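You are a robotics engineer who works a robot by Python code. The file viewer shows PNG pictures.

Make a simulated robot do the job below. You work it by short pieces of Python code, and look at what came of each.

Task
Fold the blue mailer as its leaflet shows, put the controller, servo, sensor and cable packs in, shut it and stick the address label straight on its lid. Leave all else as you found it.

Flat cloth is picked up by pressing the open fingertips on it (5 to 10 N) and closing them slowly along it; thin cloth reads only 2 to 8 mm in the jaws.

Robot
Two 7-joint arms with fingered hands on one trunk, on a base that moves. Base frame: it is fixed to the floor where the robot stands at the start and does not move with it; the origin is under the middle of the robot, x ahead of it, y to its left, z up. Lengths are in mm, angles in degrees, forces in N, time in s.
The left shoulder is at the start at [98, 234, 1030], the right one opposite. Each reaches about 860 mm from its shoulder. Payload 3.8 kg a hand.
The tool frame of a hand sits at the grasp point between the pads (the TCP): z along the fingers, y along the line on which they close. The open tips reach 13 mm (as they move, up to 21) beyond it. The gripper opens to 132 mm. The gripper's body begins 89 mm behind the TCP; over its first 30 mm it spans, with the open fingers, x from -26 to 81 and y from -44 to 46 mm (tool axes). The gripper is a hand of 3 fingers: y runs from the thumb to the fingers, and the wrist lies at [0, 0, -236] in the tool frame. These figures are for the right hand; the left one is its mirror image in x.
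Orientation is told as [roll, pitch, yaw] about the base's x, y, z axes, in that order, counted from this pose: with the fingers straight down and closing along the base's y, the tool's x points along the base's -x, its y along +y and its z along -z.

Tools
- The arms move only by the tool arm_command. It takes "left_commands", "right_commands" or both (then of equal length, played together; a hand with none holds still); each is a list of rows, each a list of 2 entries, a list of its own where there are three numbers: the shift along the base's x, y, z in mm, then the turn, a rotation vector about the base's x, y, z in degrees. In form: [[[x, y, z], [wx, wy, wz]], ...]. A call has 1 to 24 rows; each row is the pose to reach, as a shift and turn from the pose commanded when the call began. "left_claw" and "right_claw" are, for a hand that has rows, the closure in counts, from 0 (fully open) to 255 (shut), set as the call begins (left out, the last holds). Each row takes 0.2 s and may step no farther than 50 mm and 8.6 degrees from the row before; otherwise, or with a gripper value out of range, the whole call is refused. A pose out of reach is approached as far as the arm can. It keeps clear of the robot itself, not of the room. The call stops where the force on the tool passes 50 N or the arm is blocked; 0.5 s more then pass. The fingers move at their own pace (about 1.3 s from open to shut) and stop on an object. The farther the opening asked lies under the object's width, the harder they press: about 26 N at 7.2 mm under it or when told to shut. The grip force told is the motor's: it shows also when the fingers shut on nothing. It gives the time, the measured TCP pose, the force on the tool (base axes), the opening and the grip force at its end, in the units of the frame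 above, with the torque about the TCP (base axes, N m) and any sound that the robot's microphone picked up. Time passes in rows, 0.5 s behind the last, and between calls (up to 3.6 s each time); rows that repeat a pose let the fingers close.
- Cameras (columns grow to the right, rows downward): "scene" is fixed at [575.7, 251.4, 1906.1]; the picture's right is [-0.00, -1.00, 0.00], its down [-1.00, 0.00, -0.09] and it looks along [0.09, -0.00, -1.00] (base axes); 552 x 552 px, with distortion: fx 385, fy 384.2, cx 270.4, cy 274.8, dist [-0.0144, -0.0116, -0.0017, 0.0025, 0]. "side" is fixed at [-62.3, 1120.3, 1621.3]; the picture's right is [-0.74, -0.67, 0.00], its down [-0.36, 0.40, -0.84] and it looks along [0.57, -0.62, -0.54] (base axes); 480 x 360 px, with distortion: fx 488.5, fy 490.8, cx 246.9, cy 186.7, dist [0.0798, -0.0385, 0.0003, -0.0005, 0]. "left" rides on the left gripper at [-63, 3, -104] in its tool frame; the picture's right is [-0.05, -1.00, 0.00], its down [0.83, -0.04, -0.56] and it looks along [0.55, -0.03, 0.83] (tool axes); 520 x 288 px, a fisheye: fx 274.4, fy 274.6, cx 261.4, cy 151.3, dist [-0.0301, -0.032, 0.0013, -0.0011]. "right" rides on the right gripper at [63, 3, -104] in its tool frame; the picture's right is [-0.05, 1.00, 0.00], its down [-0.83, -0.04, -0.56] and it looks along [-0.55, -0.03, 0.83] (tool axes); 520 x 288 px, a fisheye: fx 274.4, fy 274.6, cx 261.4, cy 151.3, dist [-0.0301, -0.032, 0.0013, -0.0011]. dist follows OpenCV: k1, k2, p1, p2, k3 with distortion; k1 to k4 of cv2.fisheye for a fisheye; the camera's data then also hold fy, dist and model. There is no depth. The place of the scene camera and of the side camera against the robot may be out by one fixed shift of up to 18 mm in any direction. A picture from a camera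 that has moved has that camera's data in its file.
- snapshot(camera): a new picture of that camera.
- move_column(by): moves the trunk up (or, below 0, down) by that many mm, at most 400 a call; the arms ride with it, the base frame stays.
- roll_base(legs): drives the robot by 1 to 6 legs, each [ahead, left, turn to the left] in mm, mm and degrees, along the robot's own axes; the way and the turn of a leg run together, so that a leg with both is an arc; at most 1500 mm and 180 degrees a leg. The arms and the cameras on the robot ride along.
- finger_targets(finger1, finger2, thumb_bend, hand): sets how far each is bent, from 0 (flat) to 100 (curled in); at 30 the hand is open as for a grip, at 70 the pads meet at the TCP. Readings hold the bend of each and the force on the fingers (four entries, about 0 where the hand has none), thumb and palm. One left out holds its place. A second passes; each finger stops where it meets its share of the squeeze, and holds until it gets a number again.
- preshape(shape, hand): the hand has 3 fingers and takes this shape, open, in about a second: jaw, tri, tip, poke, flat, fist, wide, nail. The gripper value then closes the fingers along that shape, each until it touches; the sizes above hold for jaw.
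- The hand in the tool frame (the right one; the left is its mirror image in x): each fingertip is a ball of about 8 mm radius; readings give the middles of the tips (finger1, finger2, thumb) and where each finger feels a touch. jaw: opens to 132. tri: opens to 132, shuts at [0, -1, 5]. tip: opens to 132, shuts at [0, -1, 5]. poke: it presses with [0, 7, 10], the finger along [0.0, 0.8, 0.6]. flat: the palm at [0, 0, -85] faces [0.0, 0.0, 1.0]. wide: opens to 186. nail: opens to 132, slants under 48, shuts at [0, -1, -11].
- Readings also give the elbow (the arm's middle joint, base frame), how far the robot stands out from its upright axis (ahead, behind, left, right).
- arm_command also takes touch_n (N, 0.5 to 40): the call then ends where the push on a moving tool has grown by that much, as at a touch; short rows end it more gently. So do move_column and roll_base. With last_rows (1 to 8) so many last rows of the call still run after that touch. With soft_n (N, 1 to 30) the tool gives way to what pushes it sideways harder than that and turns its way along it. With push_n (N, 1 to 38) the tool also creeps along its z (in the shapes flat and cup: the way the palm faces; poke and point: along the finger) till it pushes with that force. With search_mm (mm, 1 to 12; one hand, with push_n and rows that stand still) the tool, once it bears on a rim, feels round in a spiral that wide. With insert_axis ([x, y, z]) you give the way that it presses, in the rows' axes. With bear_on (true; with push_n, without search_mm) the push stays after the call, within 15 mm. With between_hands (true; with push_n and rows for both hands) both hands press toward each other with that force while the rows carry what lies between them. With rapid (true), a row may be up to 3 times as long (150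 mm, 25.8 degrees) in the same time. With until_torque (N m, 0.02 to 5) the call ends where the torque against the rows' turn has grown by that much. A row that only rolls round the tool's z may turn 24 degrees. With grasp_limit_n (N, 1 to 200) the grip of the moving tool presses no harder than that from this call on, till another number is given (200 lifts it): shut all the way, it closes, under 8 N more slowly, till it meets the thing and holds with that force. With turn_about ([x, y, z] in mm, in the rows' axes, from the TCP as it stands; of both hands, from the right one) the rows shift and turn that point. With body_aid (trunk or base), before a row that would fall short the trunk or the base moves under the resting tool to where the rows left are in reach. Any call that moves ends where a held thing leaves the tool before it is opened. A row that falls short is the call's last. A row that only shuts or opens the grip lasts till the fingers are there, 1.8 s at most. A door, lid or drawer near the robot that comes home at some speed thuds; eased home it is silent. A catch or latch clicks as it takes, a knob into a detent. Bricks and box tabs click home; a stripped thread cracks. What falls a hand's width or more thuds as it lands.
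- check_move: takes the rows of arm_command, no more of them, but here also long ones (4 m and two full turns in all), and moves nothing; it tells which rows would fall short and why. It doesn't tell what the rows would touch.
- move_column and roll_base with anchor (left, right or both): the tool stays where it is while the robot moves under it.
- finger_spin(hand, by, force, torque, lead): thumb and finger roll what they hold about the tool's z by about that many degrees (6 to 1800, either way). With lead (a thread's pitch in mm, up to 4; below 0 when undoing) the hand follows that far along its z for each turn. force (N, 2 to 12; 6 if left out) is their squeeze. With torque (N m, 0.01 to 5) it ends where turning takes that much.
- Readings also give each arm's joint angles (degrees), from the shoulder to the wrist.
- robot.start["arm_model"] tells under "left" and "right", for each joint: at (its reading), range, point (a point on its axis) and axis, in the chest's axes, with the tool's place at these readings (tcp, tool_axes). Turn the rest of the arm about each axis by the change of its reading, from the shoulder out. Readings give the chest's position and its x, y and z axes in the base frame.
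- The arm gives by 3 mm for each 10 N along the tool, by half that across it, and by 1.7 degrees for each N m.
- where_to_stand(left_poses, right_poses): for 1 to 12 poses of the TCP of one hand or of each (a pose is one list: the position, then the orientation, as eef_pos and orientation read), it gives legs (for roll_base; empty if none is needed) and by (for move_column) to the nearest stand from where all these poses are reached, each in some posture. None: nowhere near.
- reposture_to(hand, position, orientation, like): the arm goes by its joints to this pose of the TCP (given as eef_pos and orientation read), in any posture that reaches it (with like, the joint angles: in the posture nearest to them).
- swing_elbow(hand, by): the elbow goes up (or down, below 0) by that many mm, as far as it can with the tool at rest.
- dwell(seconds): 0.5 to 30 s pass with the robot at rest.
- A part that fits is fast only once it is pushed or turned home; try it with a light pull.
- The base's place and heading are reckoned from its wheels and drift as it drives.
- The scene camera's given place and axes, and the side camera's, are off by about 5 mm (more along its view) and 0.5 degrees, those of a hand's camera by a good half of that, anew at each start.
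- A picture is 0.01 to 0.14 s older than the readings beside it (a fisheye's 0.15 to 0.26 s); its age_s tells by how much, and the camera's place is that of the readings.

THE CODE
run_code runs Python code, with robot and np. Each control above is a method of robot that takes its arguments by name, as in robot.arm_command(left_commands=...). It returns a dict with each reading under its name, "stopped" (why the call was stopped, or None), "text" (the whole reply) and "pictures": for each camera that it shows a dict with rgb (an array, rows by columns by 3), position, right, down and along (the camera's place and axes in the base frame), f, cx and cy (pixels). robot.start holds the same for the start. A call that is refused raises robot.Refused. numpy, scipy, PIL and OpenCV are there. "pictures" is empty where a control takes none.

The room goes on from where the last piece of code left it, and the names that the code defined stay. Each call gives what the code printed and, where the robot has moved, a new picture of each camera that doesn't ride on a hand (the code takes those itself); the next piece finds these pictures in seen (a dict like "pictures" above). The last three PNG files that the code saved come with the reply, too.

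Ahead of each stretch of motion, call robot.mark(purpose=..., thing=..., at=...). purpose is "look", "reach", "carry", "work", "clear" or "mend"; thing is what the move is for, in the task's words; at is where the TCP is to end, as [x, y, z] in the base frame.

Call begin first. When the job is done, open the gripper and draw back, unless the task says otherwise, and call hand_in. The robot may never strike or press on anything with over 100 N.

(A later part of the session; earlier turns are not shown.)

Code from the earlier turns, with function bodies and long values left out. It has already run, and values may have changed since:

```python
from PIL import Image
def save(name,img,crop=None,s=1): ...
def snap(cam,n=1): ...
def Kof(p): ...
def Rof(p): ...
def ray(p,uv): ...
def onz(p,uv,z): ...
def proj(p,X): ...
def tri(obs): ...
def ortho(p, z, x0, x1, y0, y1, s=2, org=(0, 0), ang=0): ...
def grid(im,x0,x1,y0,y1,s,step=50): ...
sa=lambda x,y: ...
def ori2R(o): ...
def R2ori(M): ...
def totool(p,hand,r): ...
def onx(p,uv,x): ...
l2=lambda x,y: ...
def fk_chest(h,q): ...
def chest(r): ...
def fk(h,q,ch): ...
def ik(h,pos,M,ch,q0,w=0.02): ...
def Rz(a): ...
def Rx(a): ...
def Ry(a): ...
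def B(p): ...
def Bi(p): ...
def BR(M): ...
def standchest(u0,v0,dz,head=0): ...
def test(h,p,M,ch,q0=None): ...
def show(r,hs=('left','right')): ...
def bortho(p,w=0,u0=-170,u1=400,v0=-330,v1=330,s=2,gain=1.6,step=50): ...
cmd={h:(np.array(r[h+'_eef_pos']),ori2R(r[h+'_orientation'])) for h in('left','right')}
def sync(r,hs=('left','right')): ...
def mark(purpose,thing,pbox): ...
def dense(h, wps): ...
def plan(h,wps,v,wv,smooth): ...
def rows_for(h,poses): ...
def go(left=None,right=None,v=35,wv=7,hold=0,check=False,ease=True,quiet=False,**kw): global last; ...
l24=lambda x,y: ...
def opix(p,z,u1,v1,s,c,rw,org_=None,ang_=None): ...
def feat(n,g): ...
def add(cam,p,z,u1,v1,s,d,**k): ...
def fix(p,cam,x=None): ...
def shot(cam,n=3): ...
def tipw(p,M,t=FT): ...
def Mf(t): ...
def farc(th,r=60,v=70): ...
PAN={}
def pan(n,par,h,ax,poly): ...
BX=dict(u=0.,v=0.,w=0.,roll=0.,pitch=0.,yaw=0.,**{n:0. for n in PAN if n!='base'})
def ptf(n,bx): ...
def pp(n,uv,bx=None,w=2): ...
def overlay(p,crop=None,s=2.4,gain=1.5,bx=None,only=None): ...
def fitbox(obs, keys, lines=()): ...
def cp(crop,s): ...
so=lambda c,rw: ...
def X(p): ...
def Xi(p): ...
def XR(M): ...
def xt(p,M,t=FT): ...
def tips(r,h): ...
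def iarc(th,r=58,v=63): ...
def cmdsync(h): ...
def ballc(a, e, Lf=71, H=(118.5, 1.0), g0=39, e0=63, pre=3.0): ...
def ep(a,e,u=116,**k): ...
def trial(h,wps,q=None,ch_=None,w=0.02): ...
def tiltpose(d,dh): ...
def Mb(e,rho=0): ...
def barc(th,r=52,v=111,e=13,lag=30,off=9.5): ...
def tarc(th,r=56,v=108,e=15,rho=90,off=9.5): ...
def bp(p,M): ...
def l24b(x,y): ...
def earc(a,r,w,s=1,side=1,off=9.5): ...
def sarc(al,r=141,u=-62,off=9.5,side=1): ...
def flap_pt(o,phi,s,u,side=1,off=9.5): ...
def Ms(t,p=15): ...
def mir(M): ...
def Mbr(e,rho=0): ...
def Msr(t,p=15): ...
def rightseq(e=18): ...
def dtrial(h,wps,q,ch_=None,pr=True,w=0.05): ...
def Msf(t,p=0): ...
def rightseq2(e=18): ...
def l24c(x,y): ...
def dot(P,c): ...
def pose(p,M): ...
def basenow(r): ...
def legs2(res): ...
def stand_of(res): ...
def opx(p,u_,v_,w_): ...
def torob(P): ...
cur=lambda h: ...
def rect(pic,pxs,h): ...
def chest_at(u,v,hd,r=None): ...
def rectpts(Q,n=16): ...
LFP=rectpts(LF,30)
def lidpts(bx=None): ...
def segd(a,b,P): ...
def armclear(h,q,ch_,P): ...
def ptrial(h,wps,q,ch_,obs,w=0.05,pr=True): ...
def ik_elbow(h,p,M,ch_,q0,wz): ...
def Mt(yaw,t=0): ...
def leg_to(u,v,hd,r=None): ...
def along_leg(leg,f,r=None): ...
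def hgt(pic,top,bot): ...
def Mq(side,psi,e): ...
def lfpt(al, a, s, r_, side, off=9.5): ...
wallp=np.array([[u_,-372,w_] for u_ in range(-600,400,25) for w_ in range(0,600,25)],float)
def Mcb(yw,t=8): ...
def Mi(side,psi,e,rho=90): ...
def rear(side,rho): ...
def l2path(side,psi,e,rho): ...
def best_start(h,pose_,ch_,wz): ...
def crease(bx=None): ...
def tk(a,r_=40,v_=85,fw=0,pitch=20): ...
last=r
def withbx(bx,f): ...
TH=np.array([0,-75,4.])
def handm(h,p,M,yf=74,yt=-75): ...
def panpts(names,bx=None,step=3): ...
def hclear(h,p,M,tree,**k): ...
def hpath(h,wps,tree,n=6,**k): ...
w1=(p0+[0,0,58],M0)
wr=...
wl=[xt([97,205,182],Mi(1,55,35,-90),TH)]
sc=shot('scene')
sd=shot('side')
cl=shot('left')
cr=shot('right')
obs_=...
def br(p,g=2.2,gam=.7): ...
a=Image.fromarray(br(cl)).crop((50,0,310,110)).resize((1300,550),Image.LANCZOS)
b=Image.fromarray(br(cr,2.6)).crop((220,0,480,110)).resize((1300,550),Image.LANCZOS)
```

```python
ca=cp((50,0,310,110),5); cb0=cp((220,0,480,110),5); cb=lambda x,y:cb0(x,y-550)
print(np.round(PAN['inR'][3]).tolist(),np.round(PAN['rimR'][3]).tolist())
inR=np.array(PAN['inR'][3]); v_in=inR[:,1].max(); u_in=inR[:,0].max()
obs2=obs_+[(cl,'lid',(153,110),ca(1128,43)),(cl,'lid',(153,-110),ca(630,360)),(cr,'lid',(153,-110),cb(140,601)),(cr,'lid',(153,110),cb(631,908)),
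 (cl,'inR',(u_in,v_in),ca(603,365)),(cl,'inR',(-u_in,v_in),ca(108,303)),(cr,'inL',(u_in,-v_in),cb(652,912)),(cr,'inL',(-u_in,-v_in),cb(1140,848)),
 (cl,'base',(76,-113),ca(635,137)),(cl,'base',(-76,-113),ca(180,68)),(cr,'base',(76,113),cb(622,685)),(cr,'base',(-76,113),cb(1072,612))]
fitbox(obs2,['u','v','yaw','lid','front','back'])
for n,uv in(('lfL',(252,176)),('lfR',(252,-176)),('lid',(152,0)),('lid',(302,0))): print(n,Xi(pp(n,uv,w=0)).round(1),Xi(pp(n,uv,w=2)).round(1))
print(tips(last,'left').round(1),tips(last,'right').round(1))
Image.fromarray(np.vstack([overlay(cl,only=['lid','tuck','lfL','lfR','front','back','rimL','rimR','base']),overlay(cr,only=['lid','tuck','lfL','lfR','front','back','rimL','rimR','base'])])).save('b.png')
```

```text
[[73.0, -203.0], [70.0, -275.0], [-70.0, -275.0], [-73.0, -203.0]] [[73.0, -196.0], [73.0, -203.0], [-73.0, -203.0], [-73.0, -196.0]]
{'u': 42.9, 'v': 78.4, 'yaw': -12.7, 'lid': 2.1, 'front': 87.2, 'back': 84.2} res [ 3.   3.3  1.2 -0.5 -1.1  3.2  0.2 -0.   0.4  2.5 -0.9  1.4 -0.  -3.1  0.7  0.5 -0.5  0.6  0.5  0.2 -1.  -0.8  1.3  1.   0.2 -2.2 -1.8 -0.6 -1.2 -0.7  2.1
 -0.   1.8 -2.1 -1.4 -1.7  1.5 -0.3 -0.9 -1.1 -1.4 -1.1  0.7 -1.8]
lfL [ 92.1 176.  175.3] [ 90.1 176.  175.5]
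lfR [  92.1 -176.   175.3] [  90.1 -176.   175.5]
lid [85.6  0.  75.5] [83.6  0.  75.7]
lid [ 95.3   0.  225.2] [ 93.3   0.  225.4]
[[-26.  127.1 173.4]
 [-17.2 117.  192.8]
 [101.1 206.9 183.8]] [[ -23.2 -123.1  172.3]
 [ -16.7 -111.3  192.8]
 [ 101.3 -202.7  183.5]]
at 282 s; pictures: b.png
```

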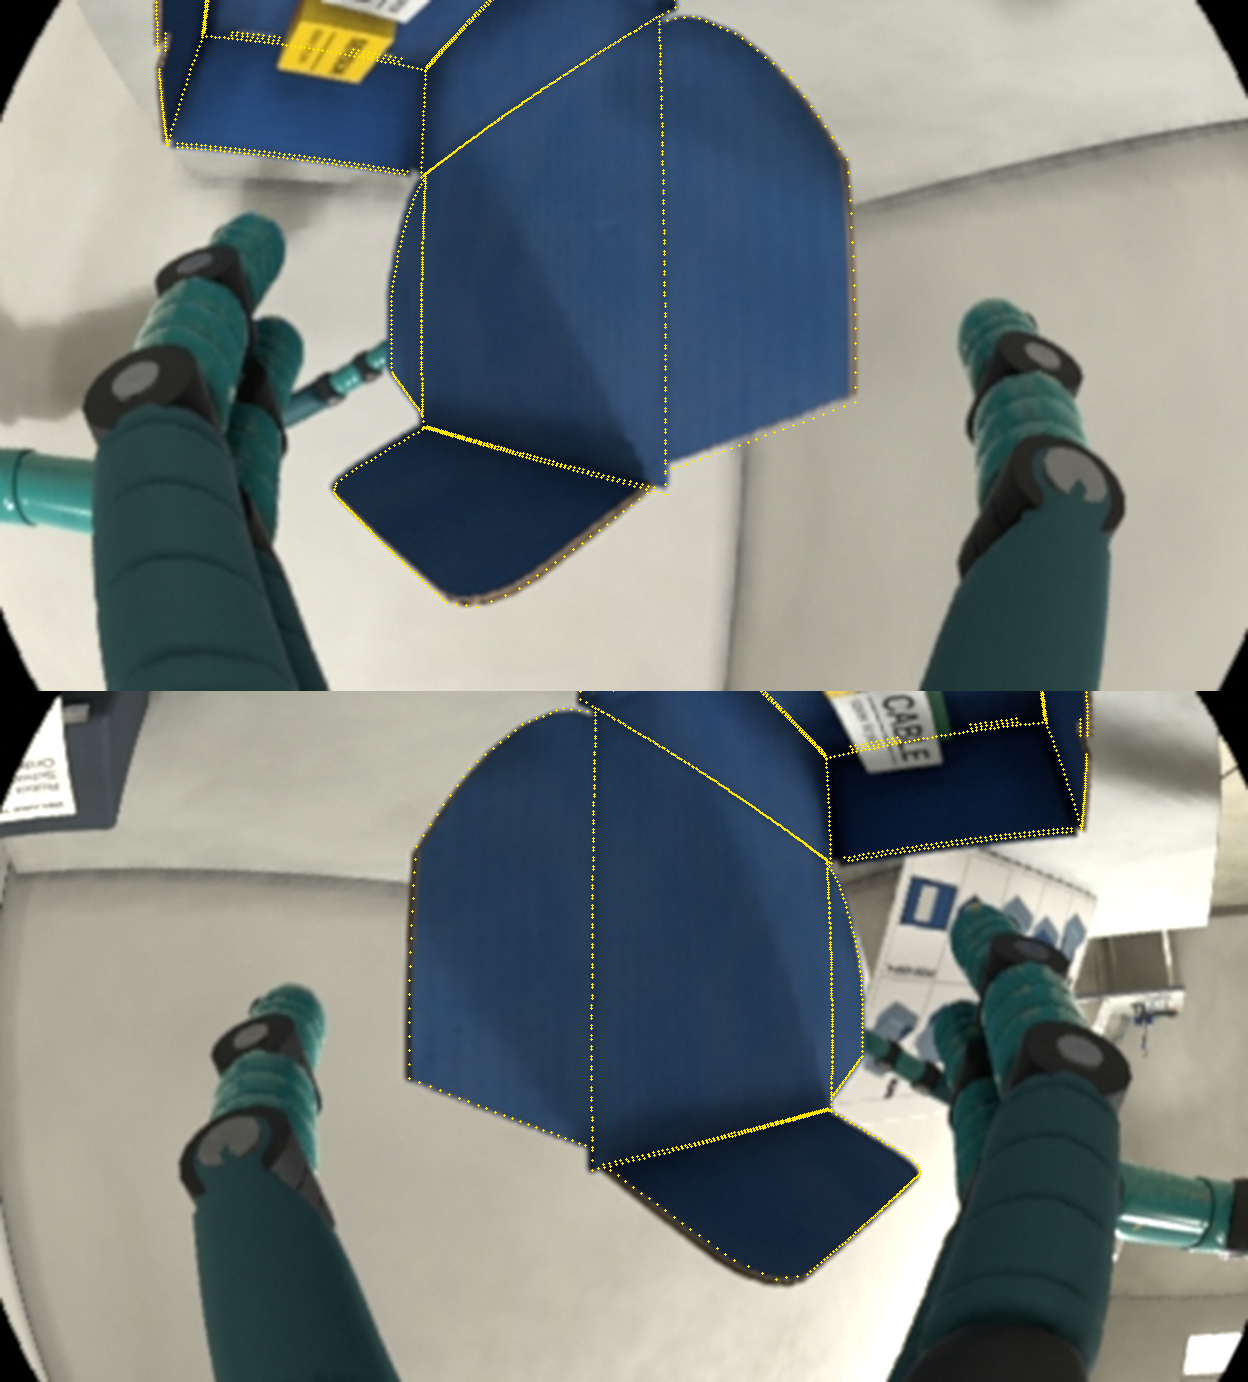

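```python
HG=np.array([84.6,0,75.6])
def lidp(al,s,d,v,H=None):
    A=np.radians(al); return (HG if H is None else H)+s*np.array([-np.cos(A),0,np.sin(A)])+d*np.array([-np.sin(A),0,-np.cos(A)])+[0,v,0]
def face(al,a,s,r_,side,off=9,H=None):
    a=np.radians(a); return lidp(al,s,r_*np.sin(a)-off*np.cos(a),side*(110+r_*np.cos(a)+off*np.sin(a)),H)
def edge(al,a,s,side):
    a=np.radians(a); return lidp(al,s,66*np.sin(a)-15.8,side*(110+66*np.cos(a)-1.5))
def thp(p,side): return xt(np.array(p,float)-[0,0,1.5],Mi(side,55,35,-90),TH)
def ph1(side): return [thp([113,side*183,182],side),thp([113,side*175,181],side)]+[thp(edge(al,a,105,side),side) for al,a in((90,5),(89,15),(89,25),(89,35),(89,45),(89,53))]
for side,h in((1,'left'),(-1,'right')):
    print([Xi(p+M@TH).round().tolist() for p,M in ph1(side)])
    ptrial(h,[cur(h),ph1(side)[1],ph1(side)[-1],thp(face(88,97,95,34,side),side),thp(face(55,97,95,34,side),side),thp(face(28,97,95,34,side),side)],last[h+'_joint angles'],chest(last),{'wall':wallp,'leaf':LFP})
print(face(89,53,105,53,1))
mark('work','lid side flaps (fold in)',ph1(1)[-1][0])
r=go(left=ph1(1),right=ph1(-1),v=7)
print(tips(r,'left').round(1),tips(r,'right').round(1))
def views(only=('lid','tuck','lfL','lfR','front','back','rimL','rimR')):
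    global sc,sd,cl,cr
    sc=shot('scene'); sd=shot('side'); cl=shot('left'); cr=shot('right'); redraw(only)
def redraw(only=('lid','tuck','lfL','lfR','front','back','rimL','rimR')):
    Image.fromarray(overlay(sc,(190,170,410,330),5,1.5,only=only)).save('a.png')
    Image.fromarray(np.vstack([overlay(cl,only=only),overlay(cr,only=only)])).save('b.png')
BX.update(lid=91-BX['back'],lfL=53,lfR=53); views()
```

```text
[[113.0, 183.0, 180.0], [113.0, 175.0, 180.0], [95.0, 174.0, 179.0], [81.0, 172.0, 179.0], [71.0, 168.0, 179.0], [61.0, 163.0, 179.0], [52.0, 155.0, 179.0], [46.0, 148.0, 178.0]]
[116. 233. 186.] [ 94.  73. -86.  89. -51.  24.  51.] 0.0 wr [ 43. 412. 323.] el [-154.  623.  400.] {'wall': 627, 'leaf': 138}
[121. 199. 182.] [ 97.  67. -88.  86. -53.  22.  55.] 0.0 wr [ 48. 378. 317.] el [-141.  596.  399.] {'wall': 592, 'leaf': 146}
[ 50. 188. 181.] [ 117.   70. -116.  104.  -58.    3.   71.] 0.2 wr [-24. 367. 316.] el [-152.  590.  469.] {'wall': 581, 'leaf': 175}
[ 43. 155. 170.] [ 122.   62. -125.  103.  -54.   -4.   72.] 0.1 wr [-30. 334. 306.] el [-141.  546.  485.] {'wall': 548, 'leaf': 220}
[ -1. 165. 134.] [ 125.   58. -135.  112.  -46.  -17.   65.] 0.1 wr [-74. 344. 270.] el [-140.  530.  495.] {'wall': 558, 'leaf': 232}
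[-18. 168.  90.] [ 120.   55. -137.  112.  -46.  -24.   63.] 0.0 wr [-91. 348. 226.] el [-129.  517.  469.] {'wall': 562, 'leaf': 223}
[[113.0, -183.0, 180.0], [113.0, -175.0, 180.0], [95.0, -174.0, 179.0], [81.0, -172.0, 179.0], [71.0, -168.0, 179.0], [61.0, -163.0, 179.0], [52.0, -155.0, 179.0], [46.0, -148.0, 178.0]]
[ 44. -89. 186.] [ 81.  63. -61.  76. -59.  42.  44.] 0.0 wr [ -99. -220.  321.] el [-395. -262.  337.] {'wall': 50, 'leaf': 510}
[ 62. -64. 182.] [ 83.  59. -63.  74. -61.  40.  47.] 0.0 wr [ -82. -194.  317.] el [-375. -248.  335.] {'wall': 64, 'leaf': 481}
[  2. -23. 181.] [ 84.  68. -69.  96. -71.  30.  64.] 0.0 wr [-141. -153.  316.] el [-412. -274.  357.] {'wall': 39, 'leaf': 470}
[ 10.  10. 170.] [ 86.  65. -73.  96. -78.  27.  72.] 0.0 wr [-133. -121.  306.] el [-392. -262.  356.] {'wall': 50, 'leaf': 436}
[-34.  19. 134.] [ 82.  68. -75. 106. -93.  21.  85.] 0.1 wr [-177. -111.  270.] el [-415. -275.  346.] {'wall': 37, 'leaf': 437}
[-51.  23.  90.] [  76.   67.  -75.  107. -103.   18.   90.] 0.1 wr [-194. -107.  226.] el [-422. -276.  320.] {'wall': 37, 'leaf': 428}
[ 45.9 149.1 179.9]
t 285.4 stopped: None
left box [ 50.  186.7 179.9] ori [0.1, 55.1, 119.1] F [ 0.4  2.  -0.5] open 130.7 ff [0.0, 0.0, 0.0, 0.1, 2.1, 0.0]
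   q [118.0, 69.3, -117.7, 104.8, -67.7, 2.2, 80.8] elbow [-151.7  587.3  472.4] bend [30.0, 30.0, 31.0] tips [[-12.1, 74.6, 4.9], [11.5, 73.1, 4.6], [0.7, -71.5, 4.6]]
right box [  2.1 -24.9 182.2] ori [0.4, -55.0, 48.0] F [-0.  -2.8  0. ] open 131.4 ff [0.0, 0.0, 0.0, 0.0, 2.2, 0.1]
   q [84.5, 69.0, -70.2, 95.9, -70.3, 29.0, 64.1] elbow [-413.4 -274.7  362.4] bend [30.0, 30.0, 30.0] tips [[12.4, 72.7, 6.0], [-12.1, 74.2, 5.3], [0.3, -71.8, 5.7]]
left_touch [None, None, [2.1, -57.0, -18.8]]
right_touch [None, None, [-1.7, -58.6, -19.4]]
heard click, click
[[-79.4  66.4 167.2]
 [-70.5  56.4 186.8]
 [ 43.8 145.2 177.8]] [[ -77.6  -69.5  168.9]
 [ -71.   -57.7  189.4]
 [  44.2 -147.6  178.4]]
at 285 s; pictures: scene, side, a.png, b.png
```

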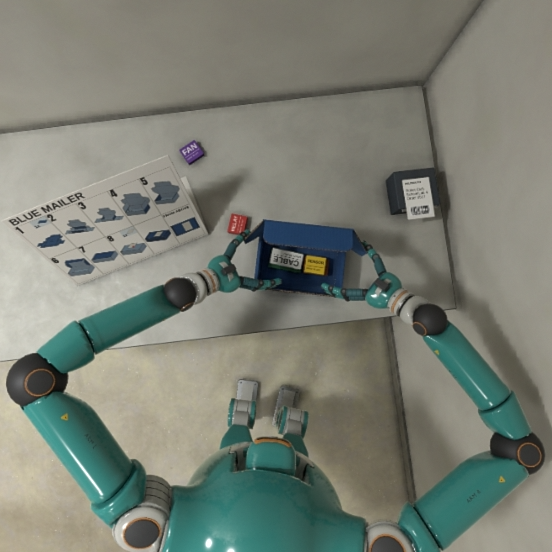

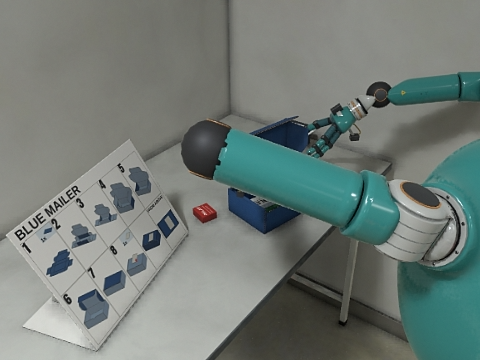

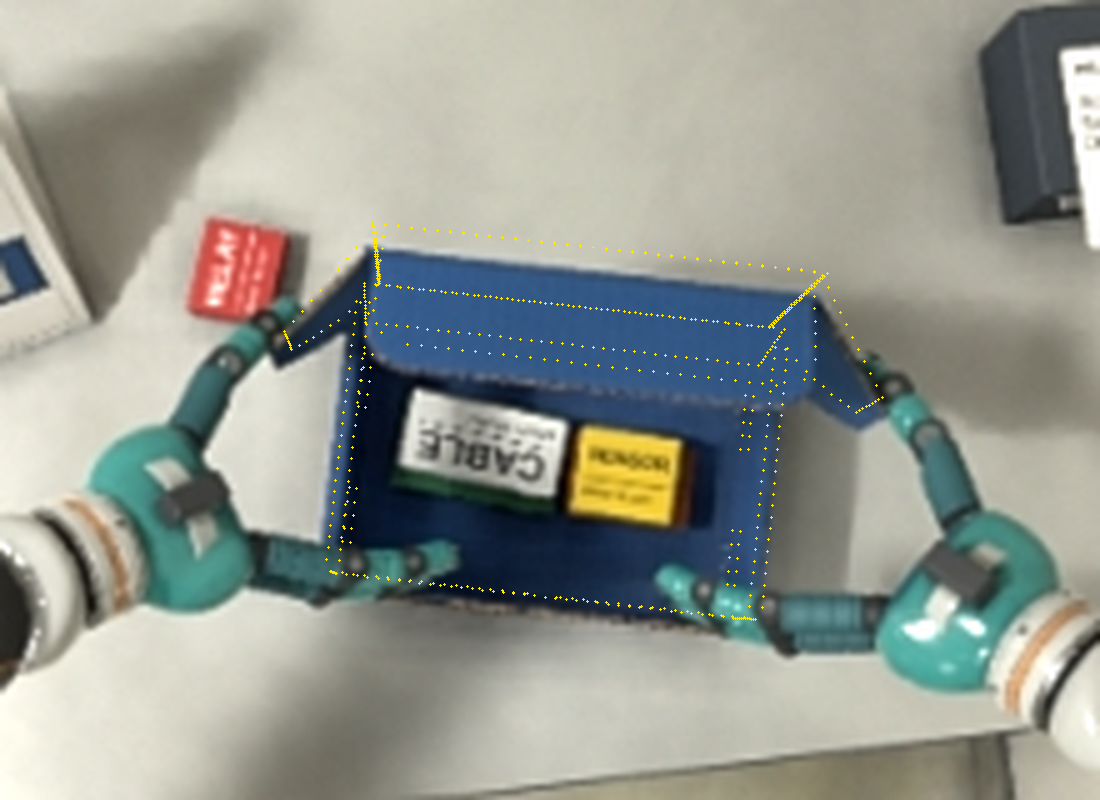

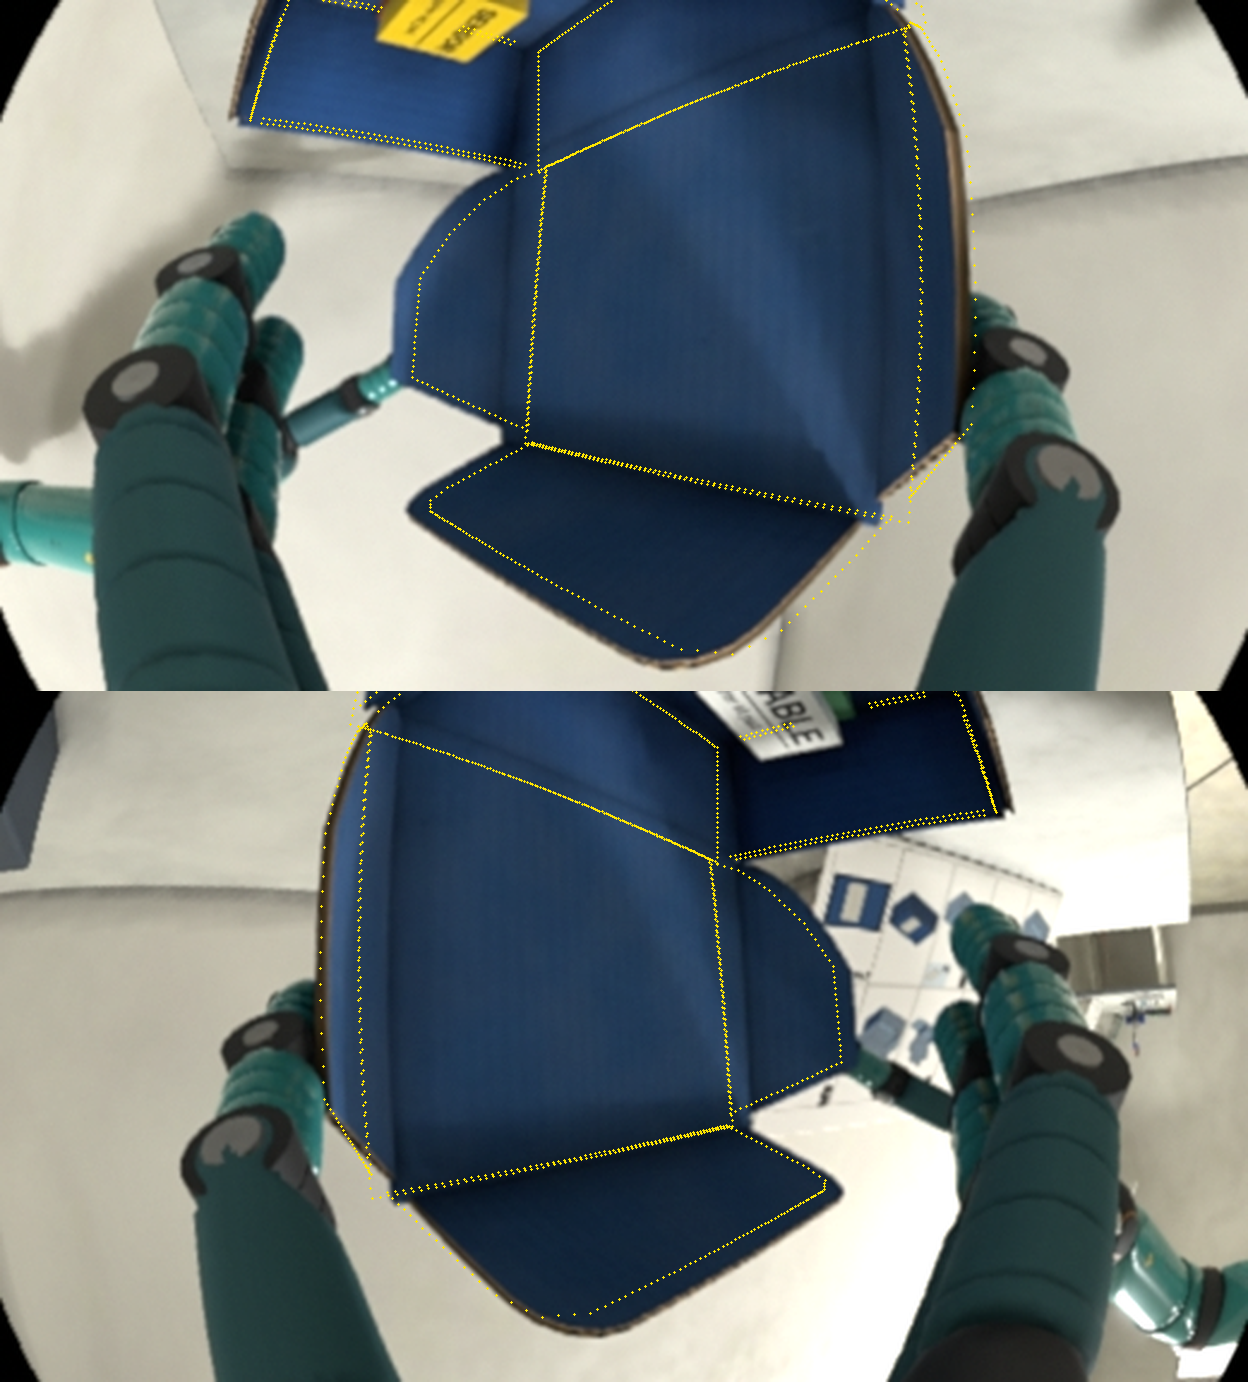

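```python
obs_=[(cl,'lfL',(272,176),l24(957,435)),(cl,'lfL',(217,176),l24(952,130)),(cl,'lid',(302,110),l24(880,524)),(cl,'lfR',(272,-176),l24(391,381)),(cl,'lfR',(217,-176),l24(397,278)),(cl,'lid',(302,-110),l24(503,447)),(cl,'tuck',(368,-95),l24(408,510)),(cl,'front',(-152,-118),l24(234,118)),(cl,'inR',(-73,-203),l24(241,123)),(cl,'lid',(153,-110),l24(512,170)),
(cr,'lfR',(272,-176),l24b(328,1101)),(cr,'lfR',(217,-176),l24b(326,840)),(cr,'lid',(302,-110),l24b(393,1202)),(cr,'lfL',(272,176),l24b(858,1068)),(cr,'lfL',(217,176),l24b(851,972)),(cr,'lid',(302,110),l24b(750,1128)),(cr,'tuck',(368,95),l24b(843,1192)),(cr,'front',(-152,118),l24b(1012,810)),(cr,'inL',(-73,203),l24b(1003,816)),(cr,'lid',(153,110),l24b(736,864))]
fitbox(obs_,['u','v','yaw','lid','front','back','lfL','lfR','tuck'])
def lidstate():
    H=Xi(pp('lid',(152,0),w=1)); return H,180-BX['back']-BX['lid']
def inlid(p):
    H,al=lidstate(); A=np.radians(al); d=np.array(p)-H; return np.array([d@[-np.cos(A),0,np.sin(A)],d@[-np.sin(A),0,-np.cos(A)],p[1]])
def thumbinfo():
    print('hinge',lidstate())
    for h,n in(('left','lfL'),('right','lfR')):
        s_,d_,v_=inlid(tips(last,h)[2]); a=np.radians(BX[n]); e=abs(v_)-110
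        print(h,'s',round(s_,1),'r',round(d_*np.sin(a)+e*np.cos(a),1),'off',round(-d_*np.cos(a)+e*np.sin(a),1),'tip',tips(last,h)[2].round(1),'cmd',Xi(Bi(cmd[h][0]+cmd[h][1]@TH)).round(1))
thumbinfo(); redraw()
a=Image.fromarray(br(cl)).crop((70,0,330,90)).resize((1300,450),Image.LANCZOS)
b=Image.fromarray(br(cr,3.5)).crop((200,0,460,90)).resize((1300,450),Image.LANCZOS)
c=Image.fromarray(br(sc,2)).crop((245,225,355,300)).resize((770,525),Image.LANCZOS); d=Image.fromarray(br(sd,2)).crop((215,165,310,259)).resize((530,525),Image.LANCZOS)
Image.fromarray(np.vstack([np.array(a),np.array(b),np.hstack([np.array(c),np.array(d)])])).save('c.png'); print(last['text'][-900:])
```

```text
{'u': 31.8, 'v': 79.4, 'yaw': -12.9, 'lid': 2.3, 'front': 88.9, 'back': 87.4, 'lfL': 49.4, 'lfR': 49.2, 'tuck': 62.2} res [ 0.5  1.3 -0.3 -3.5  0.9  2.1  0.1 -0.4  0.   0.6  0.1 -1.5 -0.3  0.5 -0.6  1.   0.  -1.6  2.8 -2.4 -1.2  4.4  1.4 -9.7 -2.   1.4  0.1 -1.5  0.3 -2.2 -0.3
 -0.5  0.2 -0.3 -0.5  0.1 -0.3 -2.8 -1.6 -3.6]
hinge (array([80.4, -0. , 75.9]), np.float64(90.30872445545198))
left s 101.7 r 44.1 off 10.7 tip [ 54.4 146.8 177.8] cmd [ 56.5 149.9 178.4]
right s 102.3 r 42.7 off 10.6 tip [  55.5 -145.9  178.4] cmd [  57.2 -146.6  178.4]
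[674.8, 70.1, 962.2]
right_orientation: [0.4, -55.0, 48.0]
right_wrist_force: [0.3, -2.8, 0.0]
right_moment: [0.02, 0.04, -0.11]
right_opening: 131.4
right_finger_force: 0.0
right_shape: jaw
right_bend: [30.0, 30.0, 30.0]
right_finger forces: [0.0, 0.0, 0.0, 0.0, 2.2, 0.1]
right_fingertips: [[12.4, 72.7, 6.0], [-12.1, 74.2, 5.3], [0.3, -71.8, 5.7]]
right_touch: [-, -, [-1.7, -58.6, -19.4]]
right_joint angles: [84.5, 69.0, -70.2, 95.9, -70.3, 29.0, 64.1]
right_elbow: [289.6, -224.3, 1142.4]
left joints allow a turn about the tool's z of: [270.0, -240.0]
right joints allow a turn about the tool's z of: [210.0, -240.0]
trunk travel left (down, up): [-440.0, 41.0]
robot x, y, heading: [87.9, 285.3, -10.0]
stands out: [694.0, 280.0, 515.0, 537.0]
chest position: [101.7, 281.4, 1145.6]
chest axes: [[0.9414, -0.1644, -0.2947], [0.172, 0.9851, 0.0], [0.2903, -0.0506, 0.9556]]
heard: click, click
at 285 s; pictures: a.png, b.png, c.png
```

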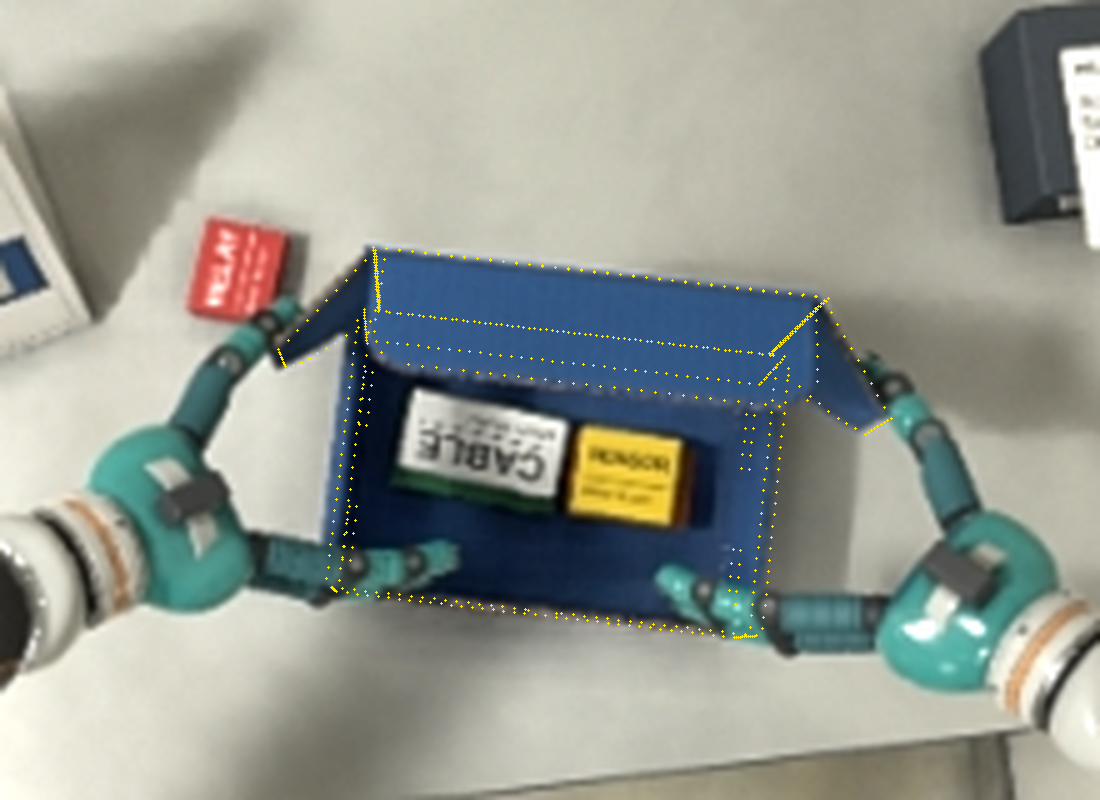

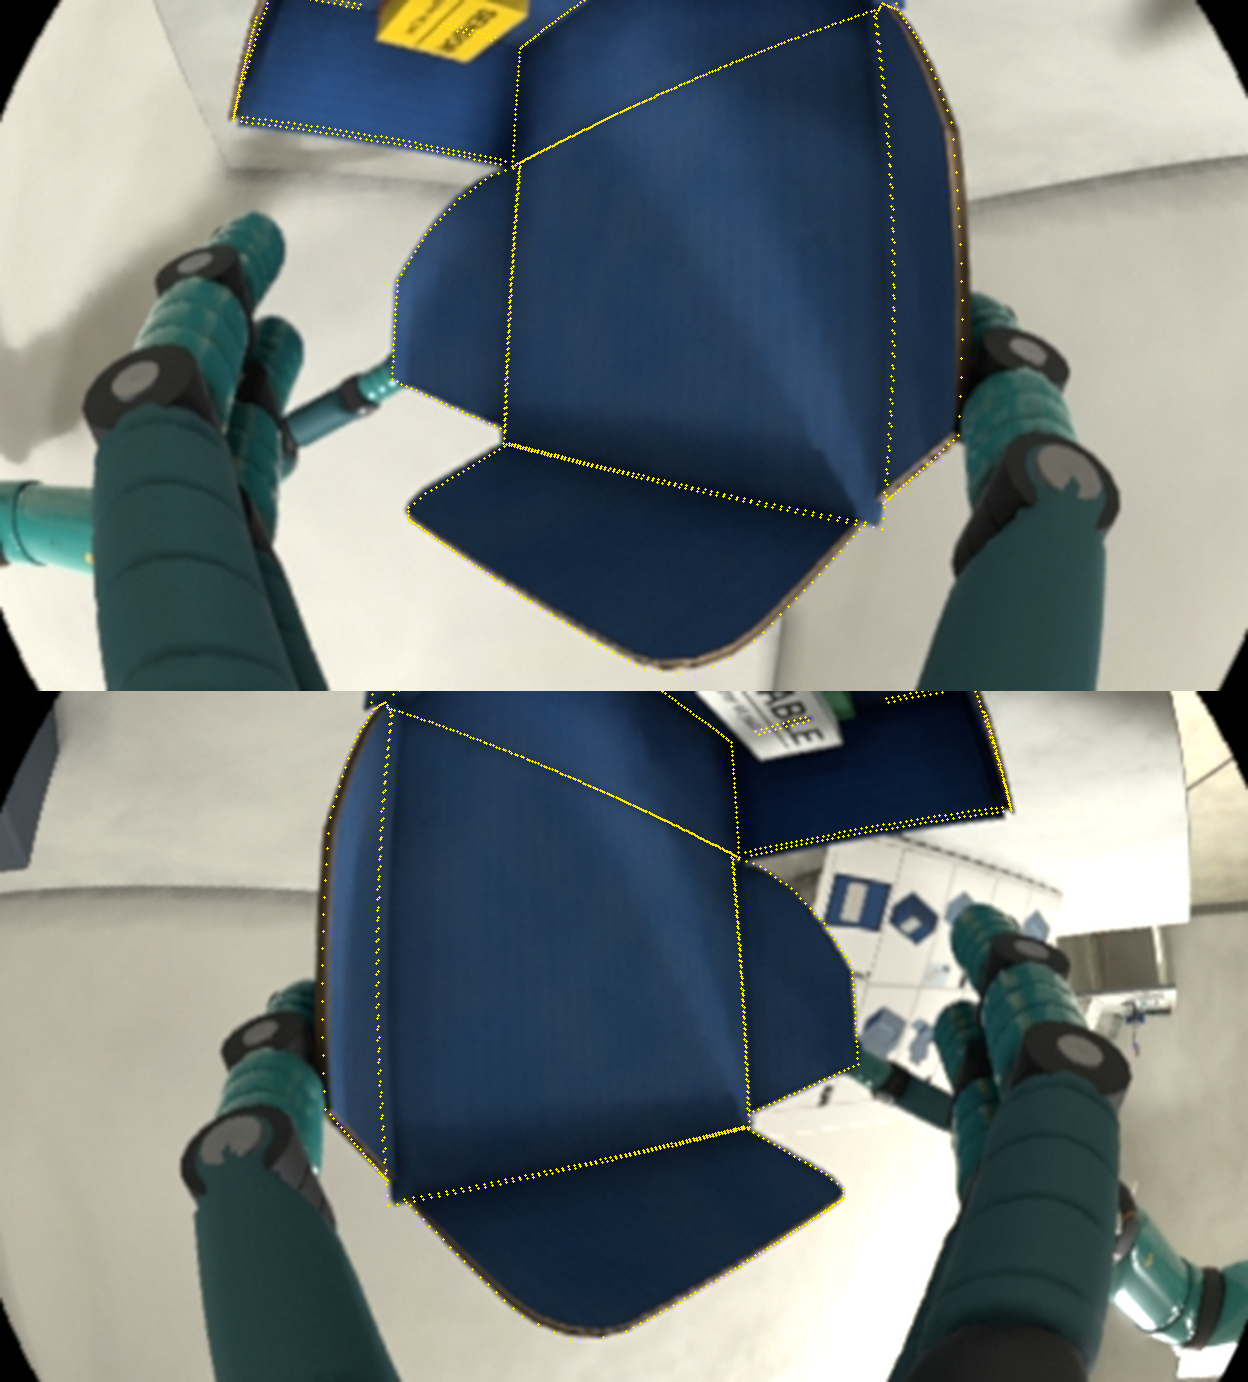

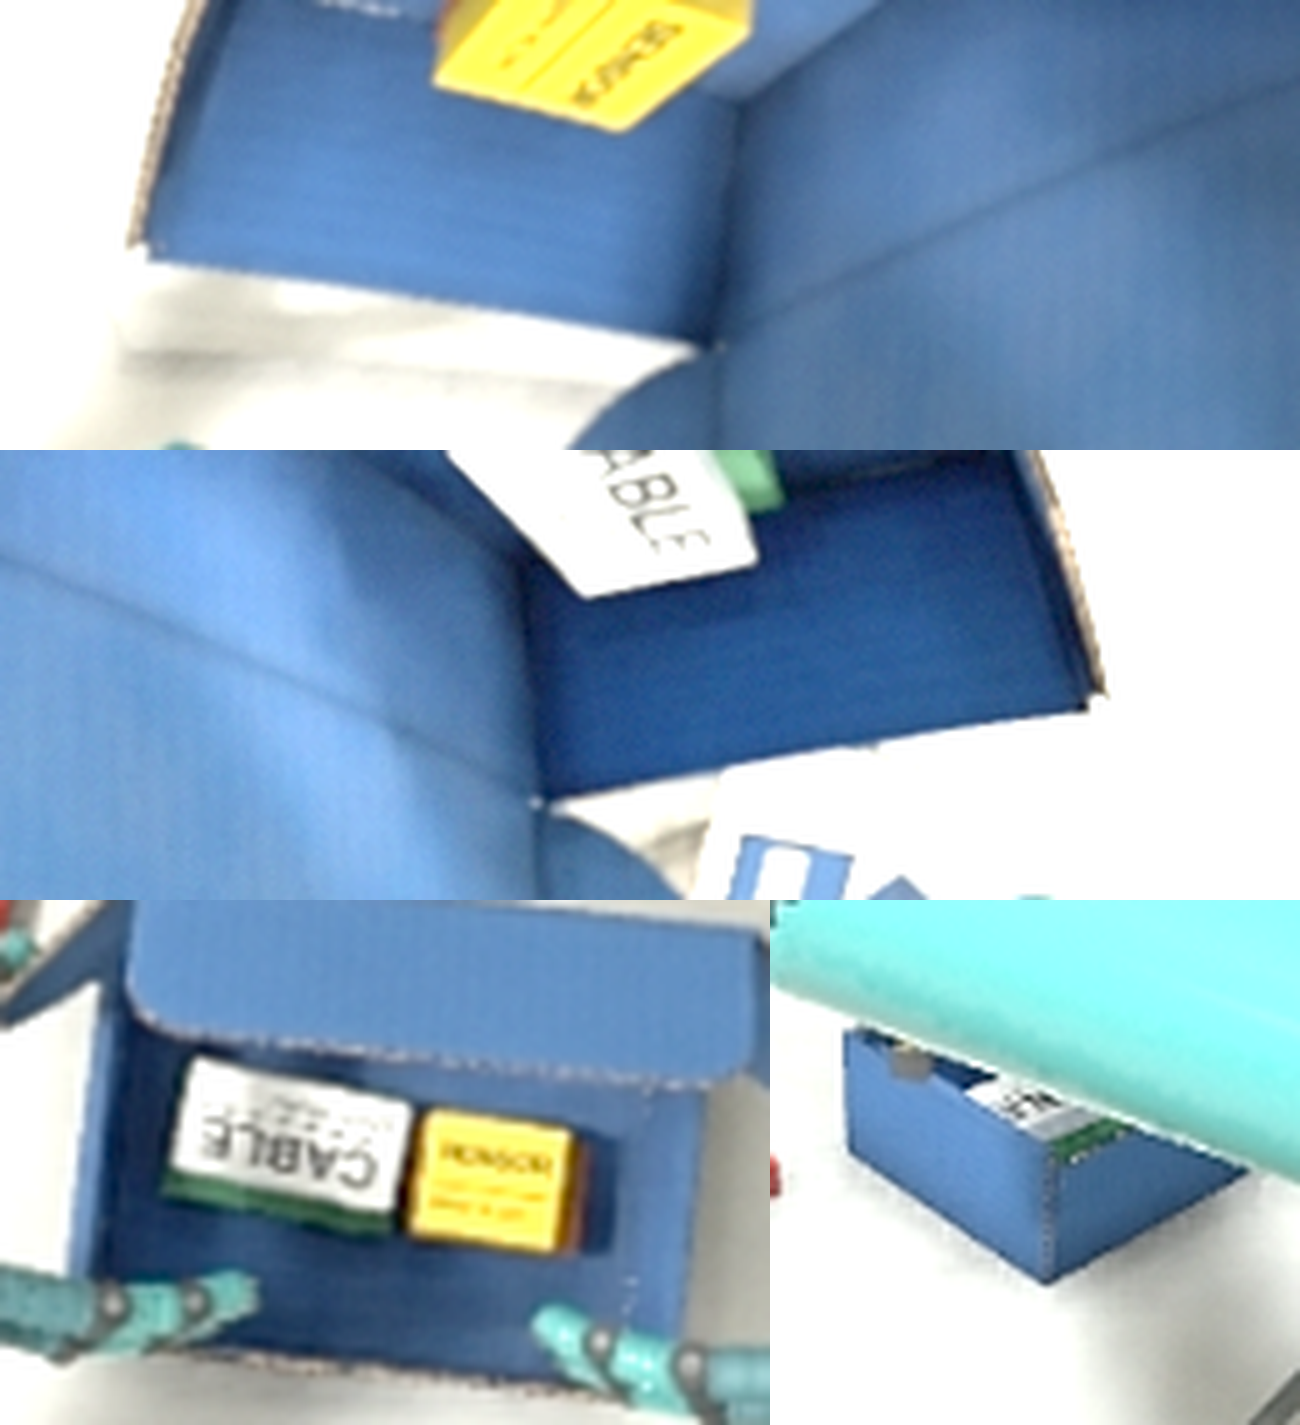

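```python
HG=np.array([80.0,0,75.9])
def thp(p,side): return xt(np.array(p,float)+[0,.8,0],Mi(side,55,35,-90),TH)
def ph2(side): return [thp(face(al,a,s_,r_,side,8.3),side) for al,a,s_,r_ in((90,56,102,42),(89.5,65,100,39),(89,75,99,37),(87,86,99,35.5),(83,96,99,34),(78,97,99,34))]
mark('work','lid side flaps (fold in)',ph2(1)[-1][0])
r=go(left=ph2(1),right=ph2(-1),v=7)
BX.update(back=88.5); BX.update(lid=180-78-BX['back'],lfL=97,lfR=97); thumbinfo(); views()
```

```text
t 287.7 stopped: None
left box [ 11.6 160.4 167.4] ori [0.0, 55.0, 118.9] F [0.1 1.4 0.4] open 131.5 ff [0.0, 0.0, 0.1, 0.0, 2.5, 0.0]
   q [128.2, 57.4, -136.6, 109.2, -53.8, -14.3, 76.7] elbow [-149.1  526.1  517.8] bend [30.0, 30.0, 30.0] tips [[-12.1, 74.6, 4.9], [11.5, 73.1, 4.6], [0.0, -74.0, 5.2]]
right box [-21.9  14.5 170.9] ori [0.1, -55.0, 48.2] F [-0.5 -3.   0.9] open 131.6 ff [0.0, 0.0, 0.0, 0.1, 2.6, 0.1]
   q [86.0, 68.3, -77.7, 103.3, -84.2, 21.8, 80.2] elbow [-409.9 -270.2  376.8] bend [30.0, 30.0, 30.0] tips [[12.4, 72.7, 6.0], [-12.1, 74.2, 5.3], [-0.1, -74.5, 4.3]]
left_touch [None, None, [4.7, -69.4, 9.7]]
right_touch [None, None, [-4.3, -70.1, 9.5]]
hinge (array([79., -0., 76.]), 78.0)
left s 97.7 r 33.6 off 8.0 tip [ 25.1 113.9 164.4] cmd [ 25.4 114.9 165.5]
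right s 101.7 r 32.6 off 9.3 tip [  25.1 -115.2  168.4] cmd [  25.4 -113.3  165.5]
at 288 s; pictures: scene, side, a.png, b.png
```

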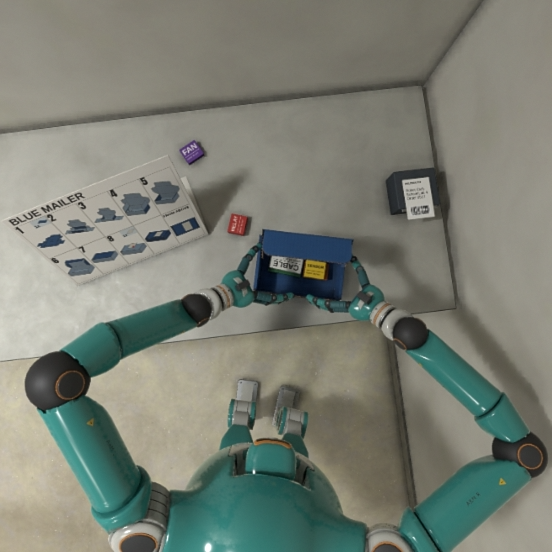

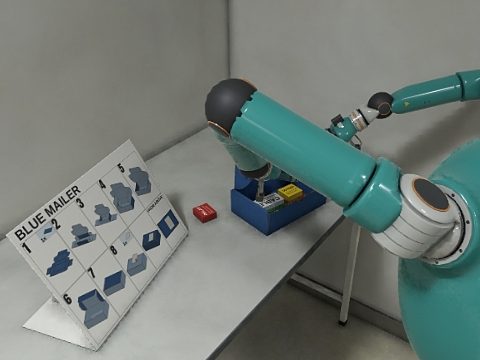

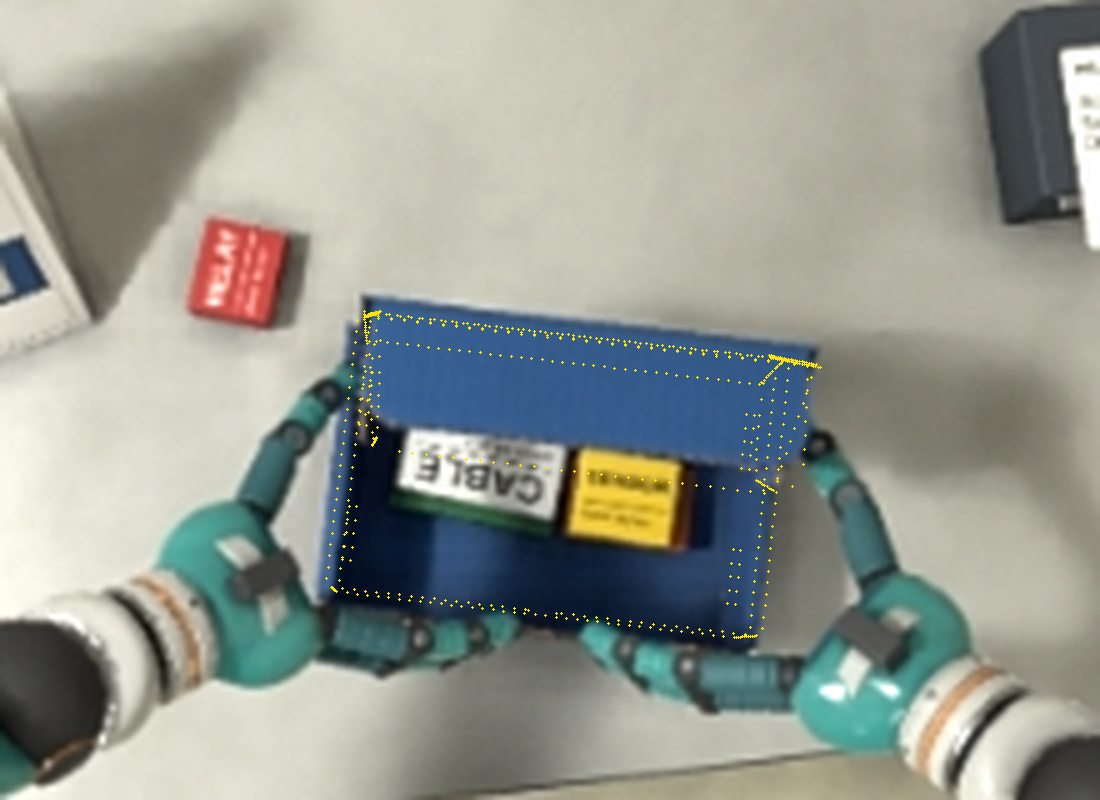

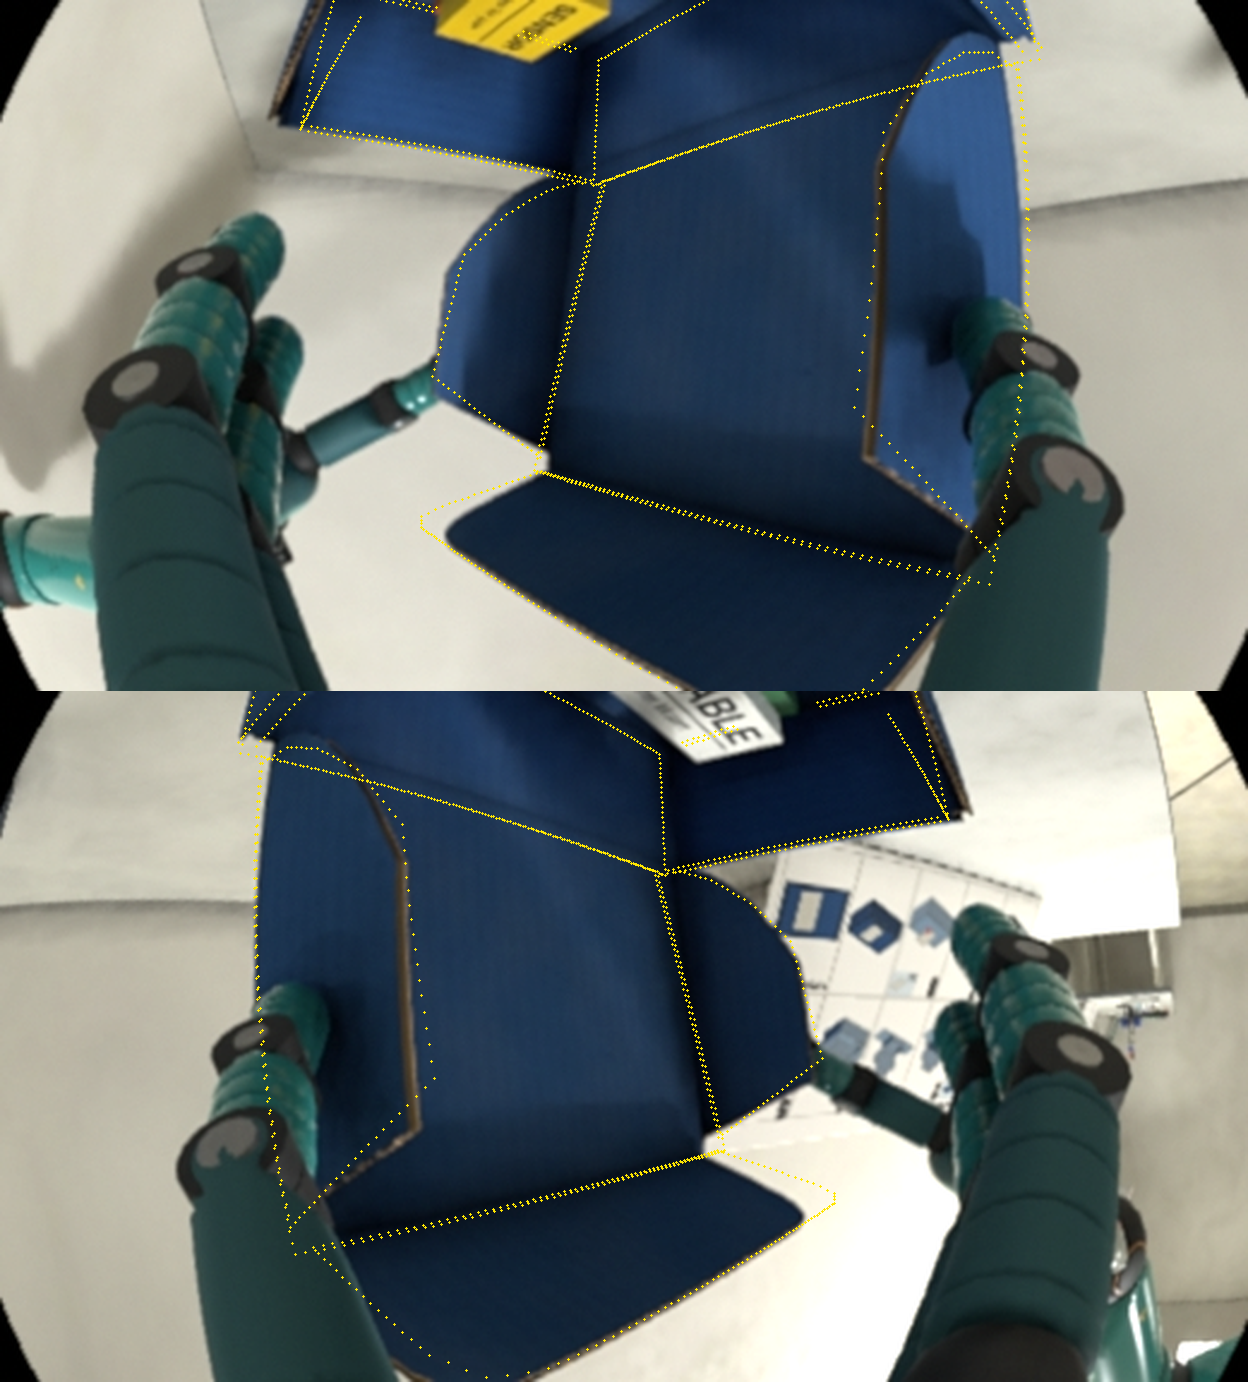

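```python
obs_=[(cl,'lfL',(272,176),l24(868,457)),(cl,'lfL',(217,176),l24(880,160)),(cl,'lfR',(272,-176),l24(437,398)),(cl,'lfR',(217,-176),l24(446,273)),(cl,'lid',(302,-110),l24(549,472)),(cl,'tuck',(368,-95),l24(445,537)),(cl,'front',(-152,-118),l24(271,115)),(cl,'inR',(-73,-203),l24(279,124)),(cl,'lid',(153,110),l24(1000,43)),
(cr,'lfR',(272,-176),l24b(417,1130)),(cr,'lfR',(217,-176),l24b(402,862)),(cr,'lfL',(272,176),l24b(813,1085)),(cr,'lfL',(217,176),l24b(800,965)),(cr,'lid',(302,110),l24b(702,1153)),(cr,'tuck',(368,95),l24b(804,1217)),(cr,'front',(-152,118),l24b(970,812)),(cr,'inL',(-73,203),l24b(962,819)),(cr,'lid',(153,-110),l24b(274,742))]
fitbox(obs_,['u','v','yaw','lid','front','back','lfL','lfR','tuck'])
thumbinfo(); redraw()
```

```text
{'u': 18.0, 'v': 81.5, 'yaw': -13.4, 'lid': 9.7, 'front': 90.0, 'back': 85.0, 'lfL': 95.5, 'lfR': 96.0, 'tuck': 63.1} res [-0.5  4.   1.3  4.7 -0.3  1.2  2.9  0.7 -0.7  1.  -0.7  1.   0.2  4.8 -0.2  0.5  1.2  4.4  0.7  2.1 -0.5 -1.9  0.1 -1.2 -1.6 -2.   1.   1.   1.4 -0.2  0.5
  2.   0.9 -1.5 -2.4  0.7]
hinge (array([83.6, -0. , 75.7]), np.float64(85.29093815237962))
left s 92.1 r 37.4 off 8.9 tip [ 38.  115.3 164.4] cmd [ 38.4 116.3 165.5]
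right s 96.0 r 35.2 off 7.6 tip [  40.  -113.8  168.4] cmd [  40.4 -111.9  165.5]
at 288 s; pictures: a.png, b.png
```

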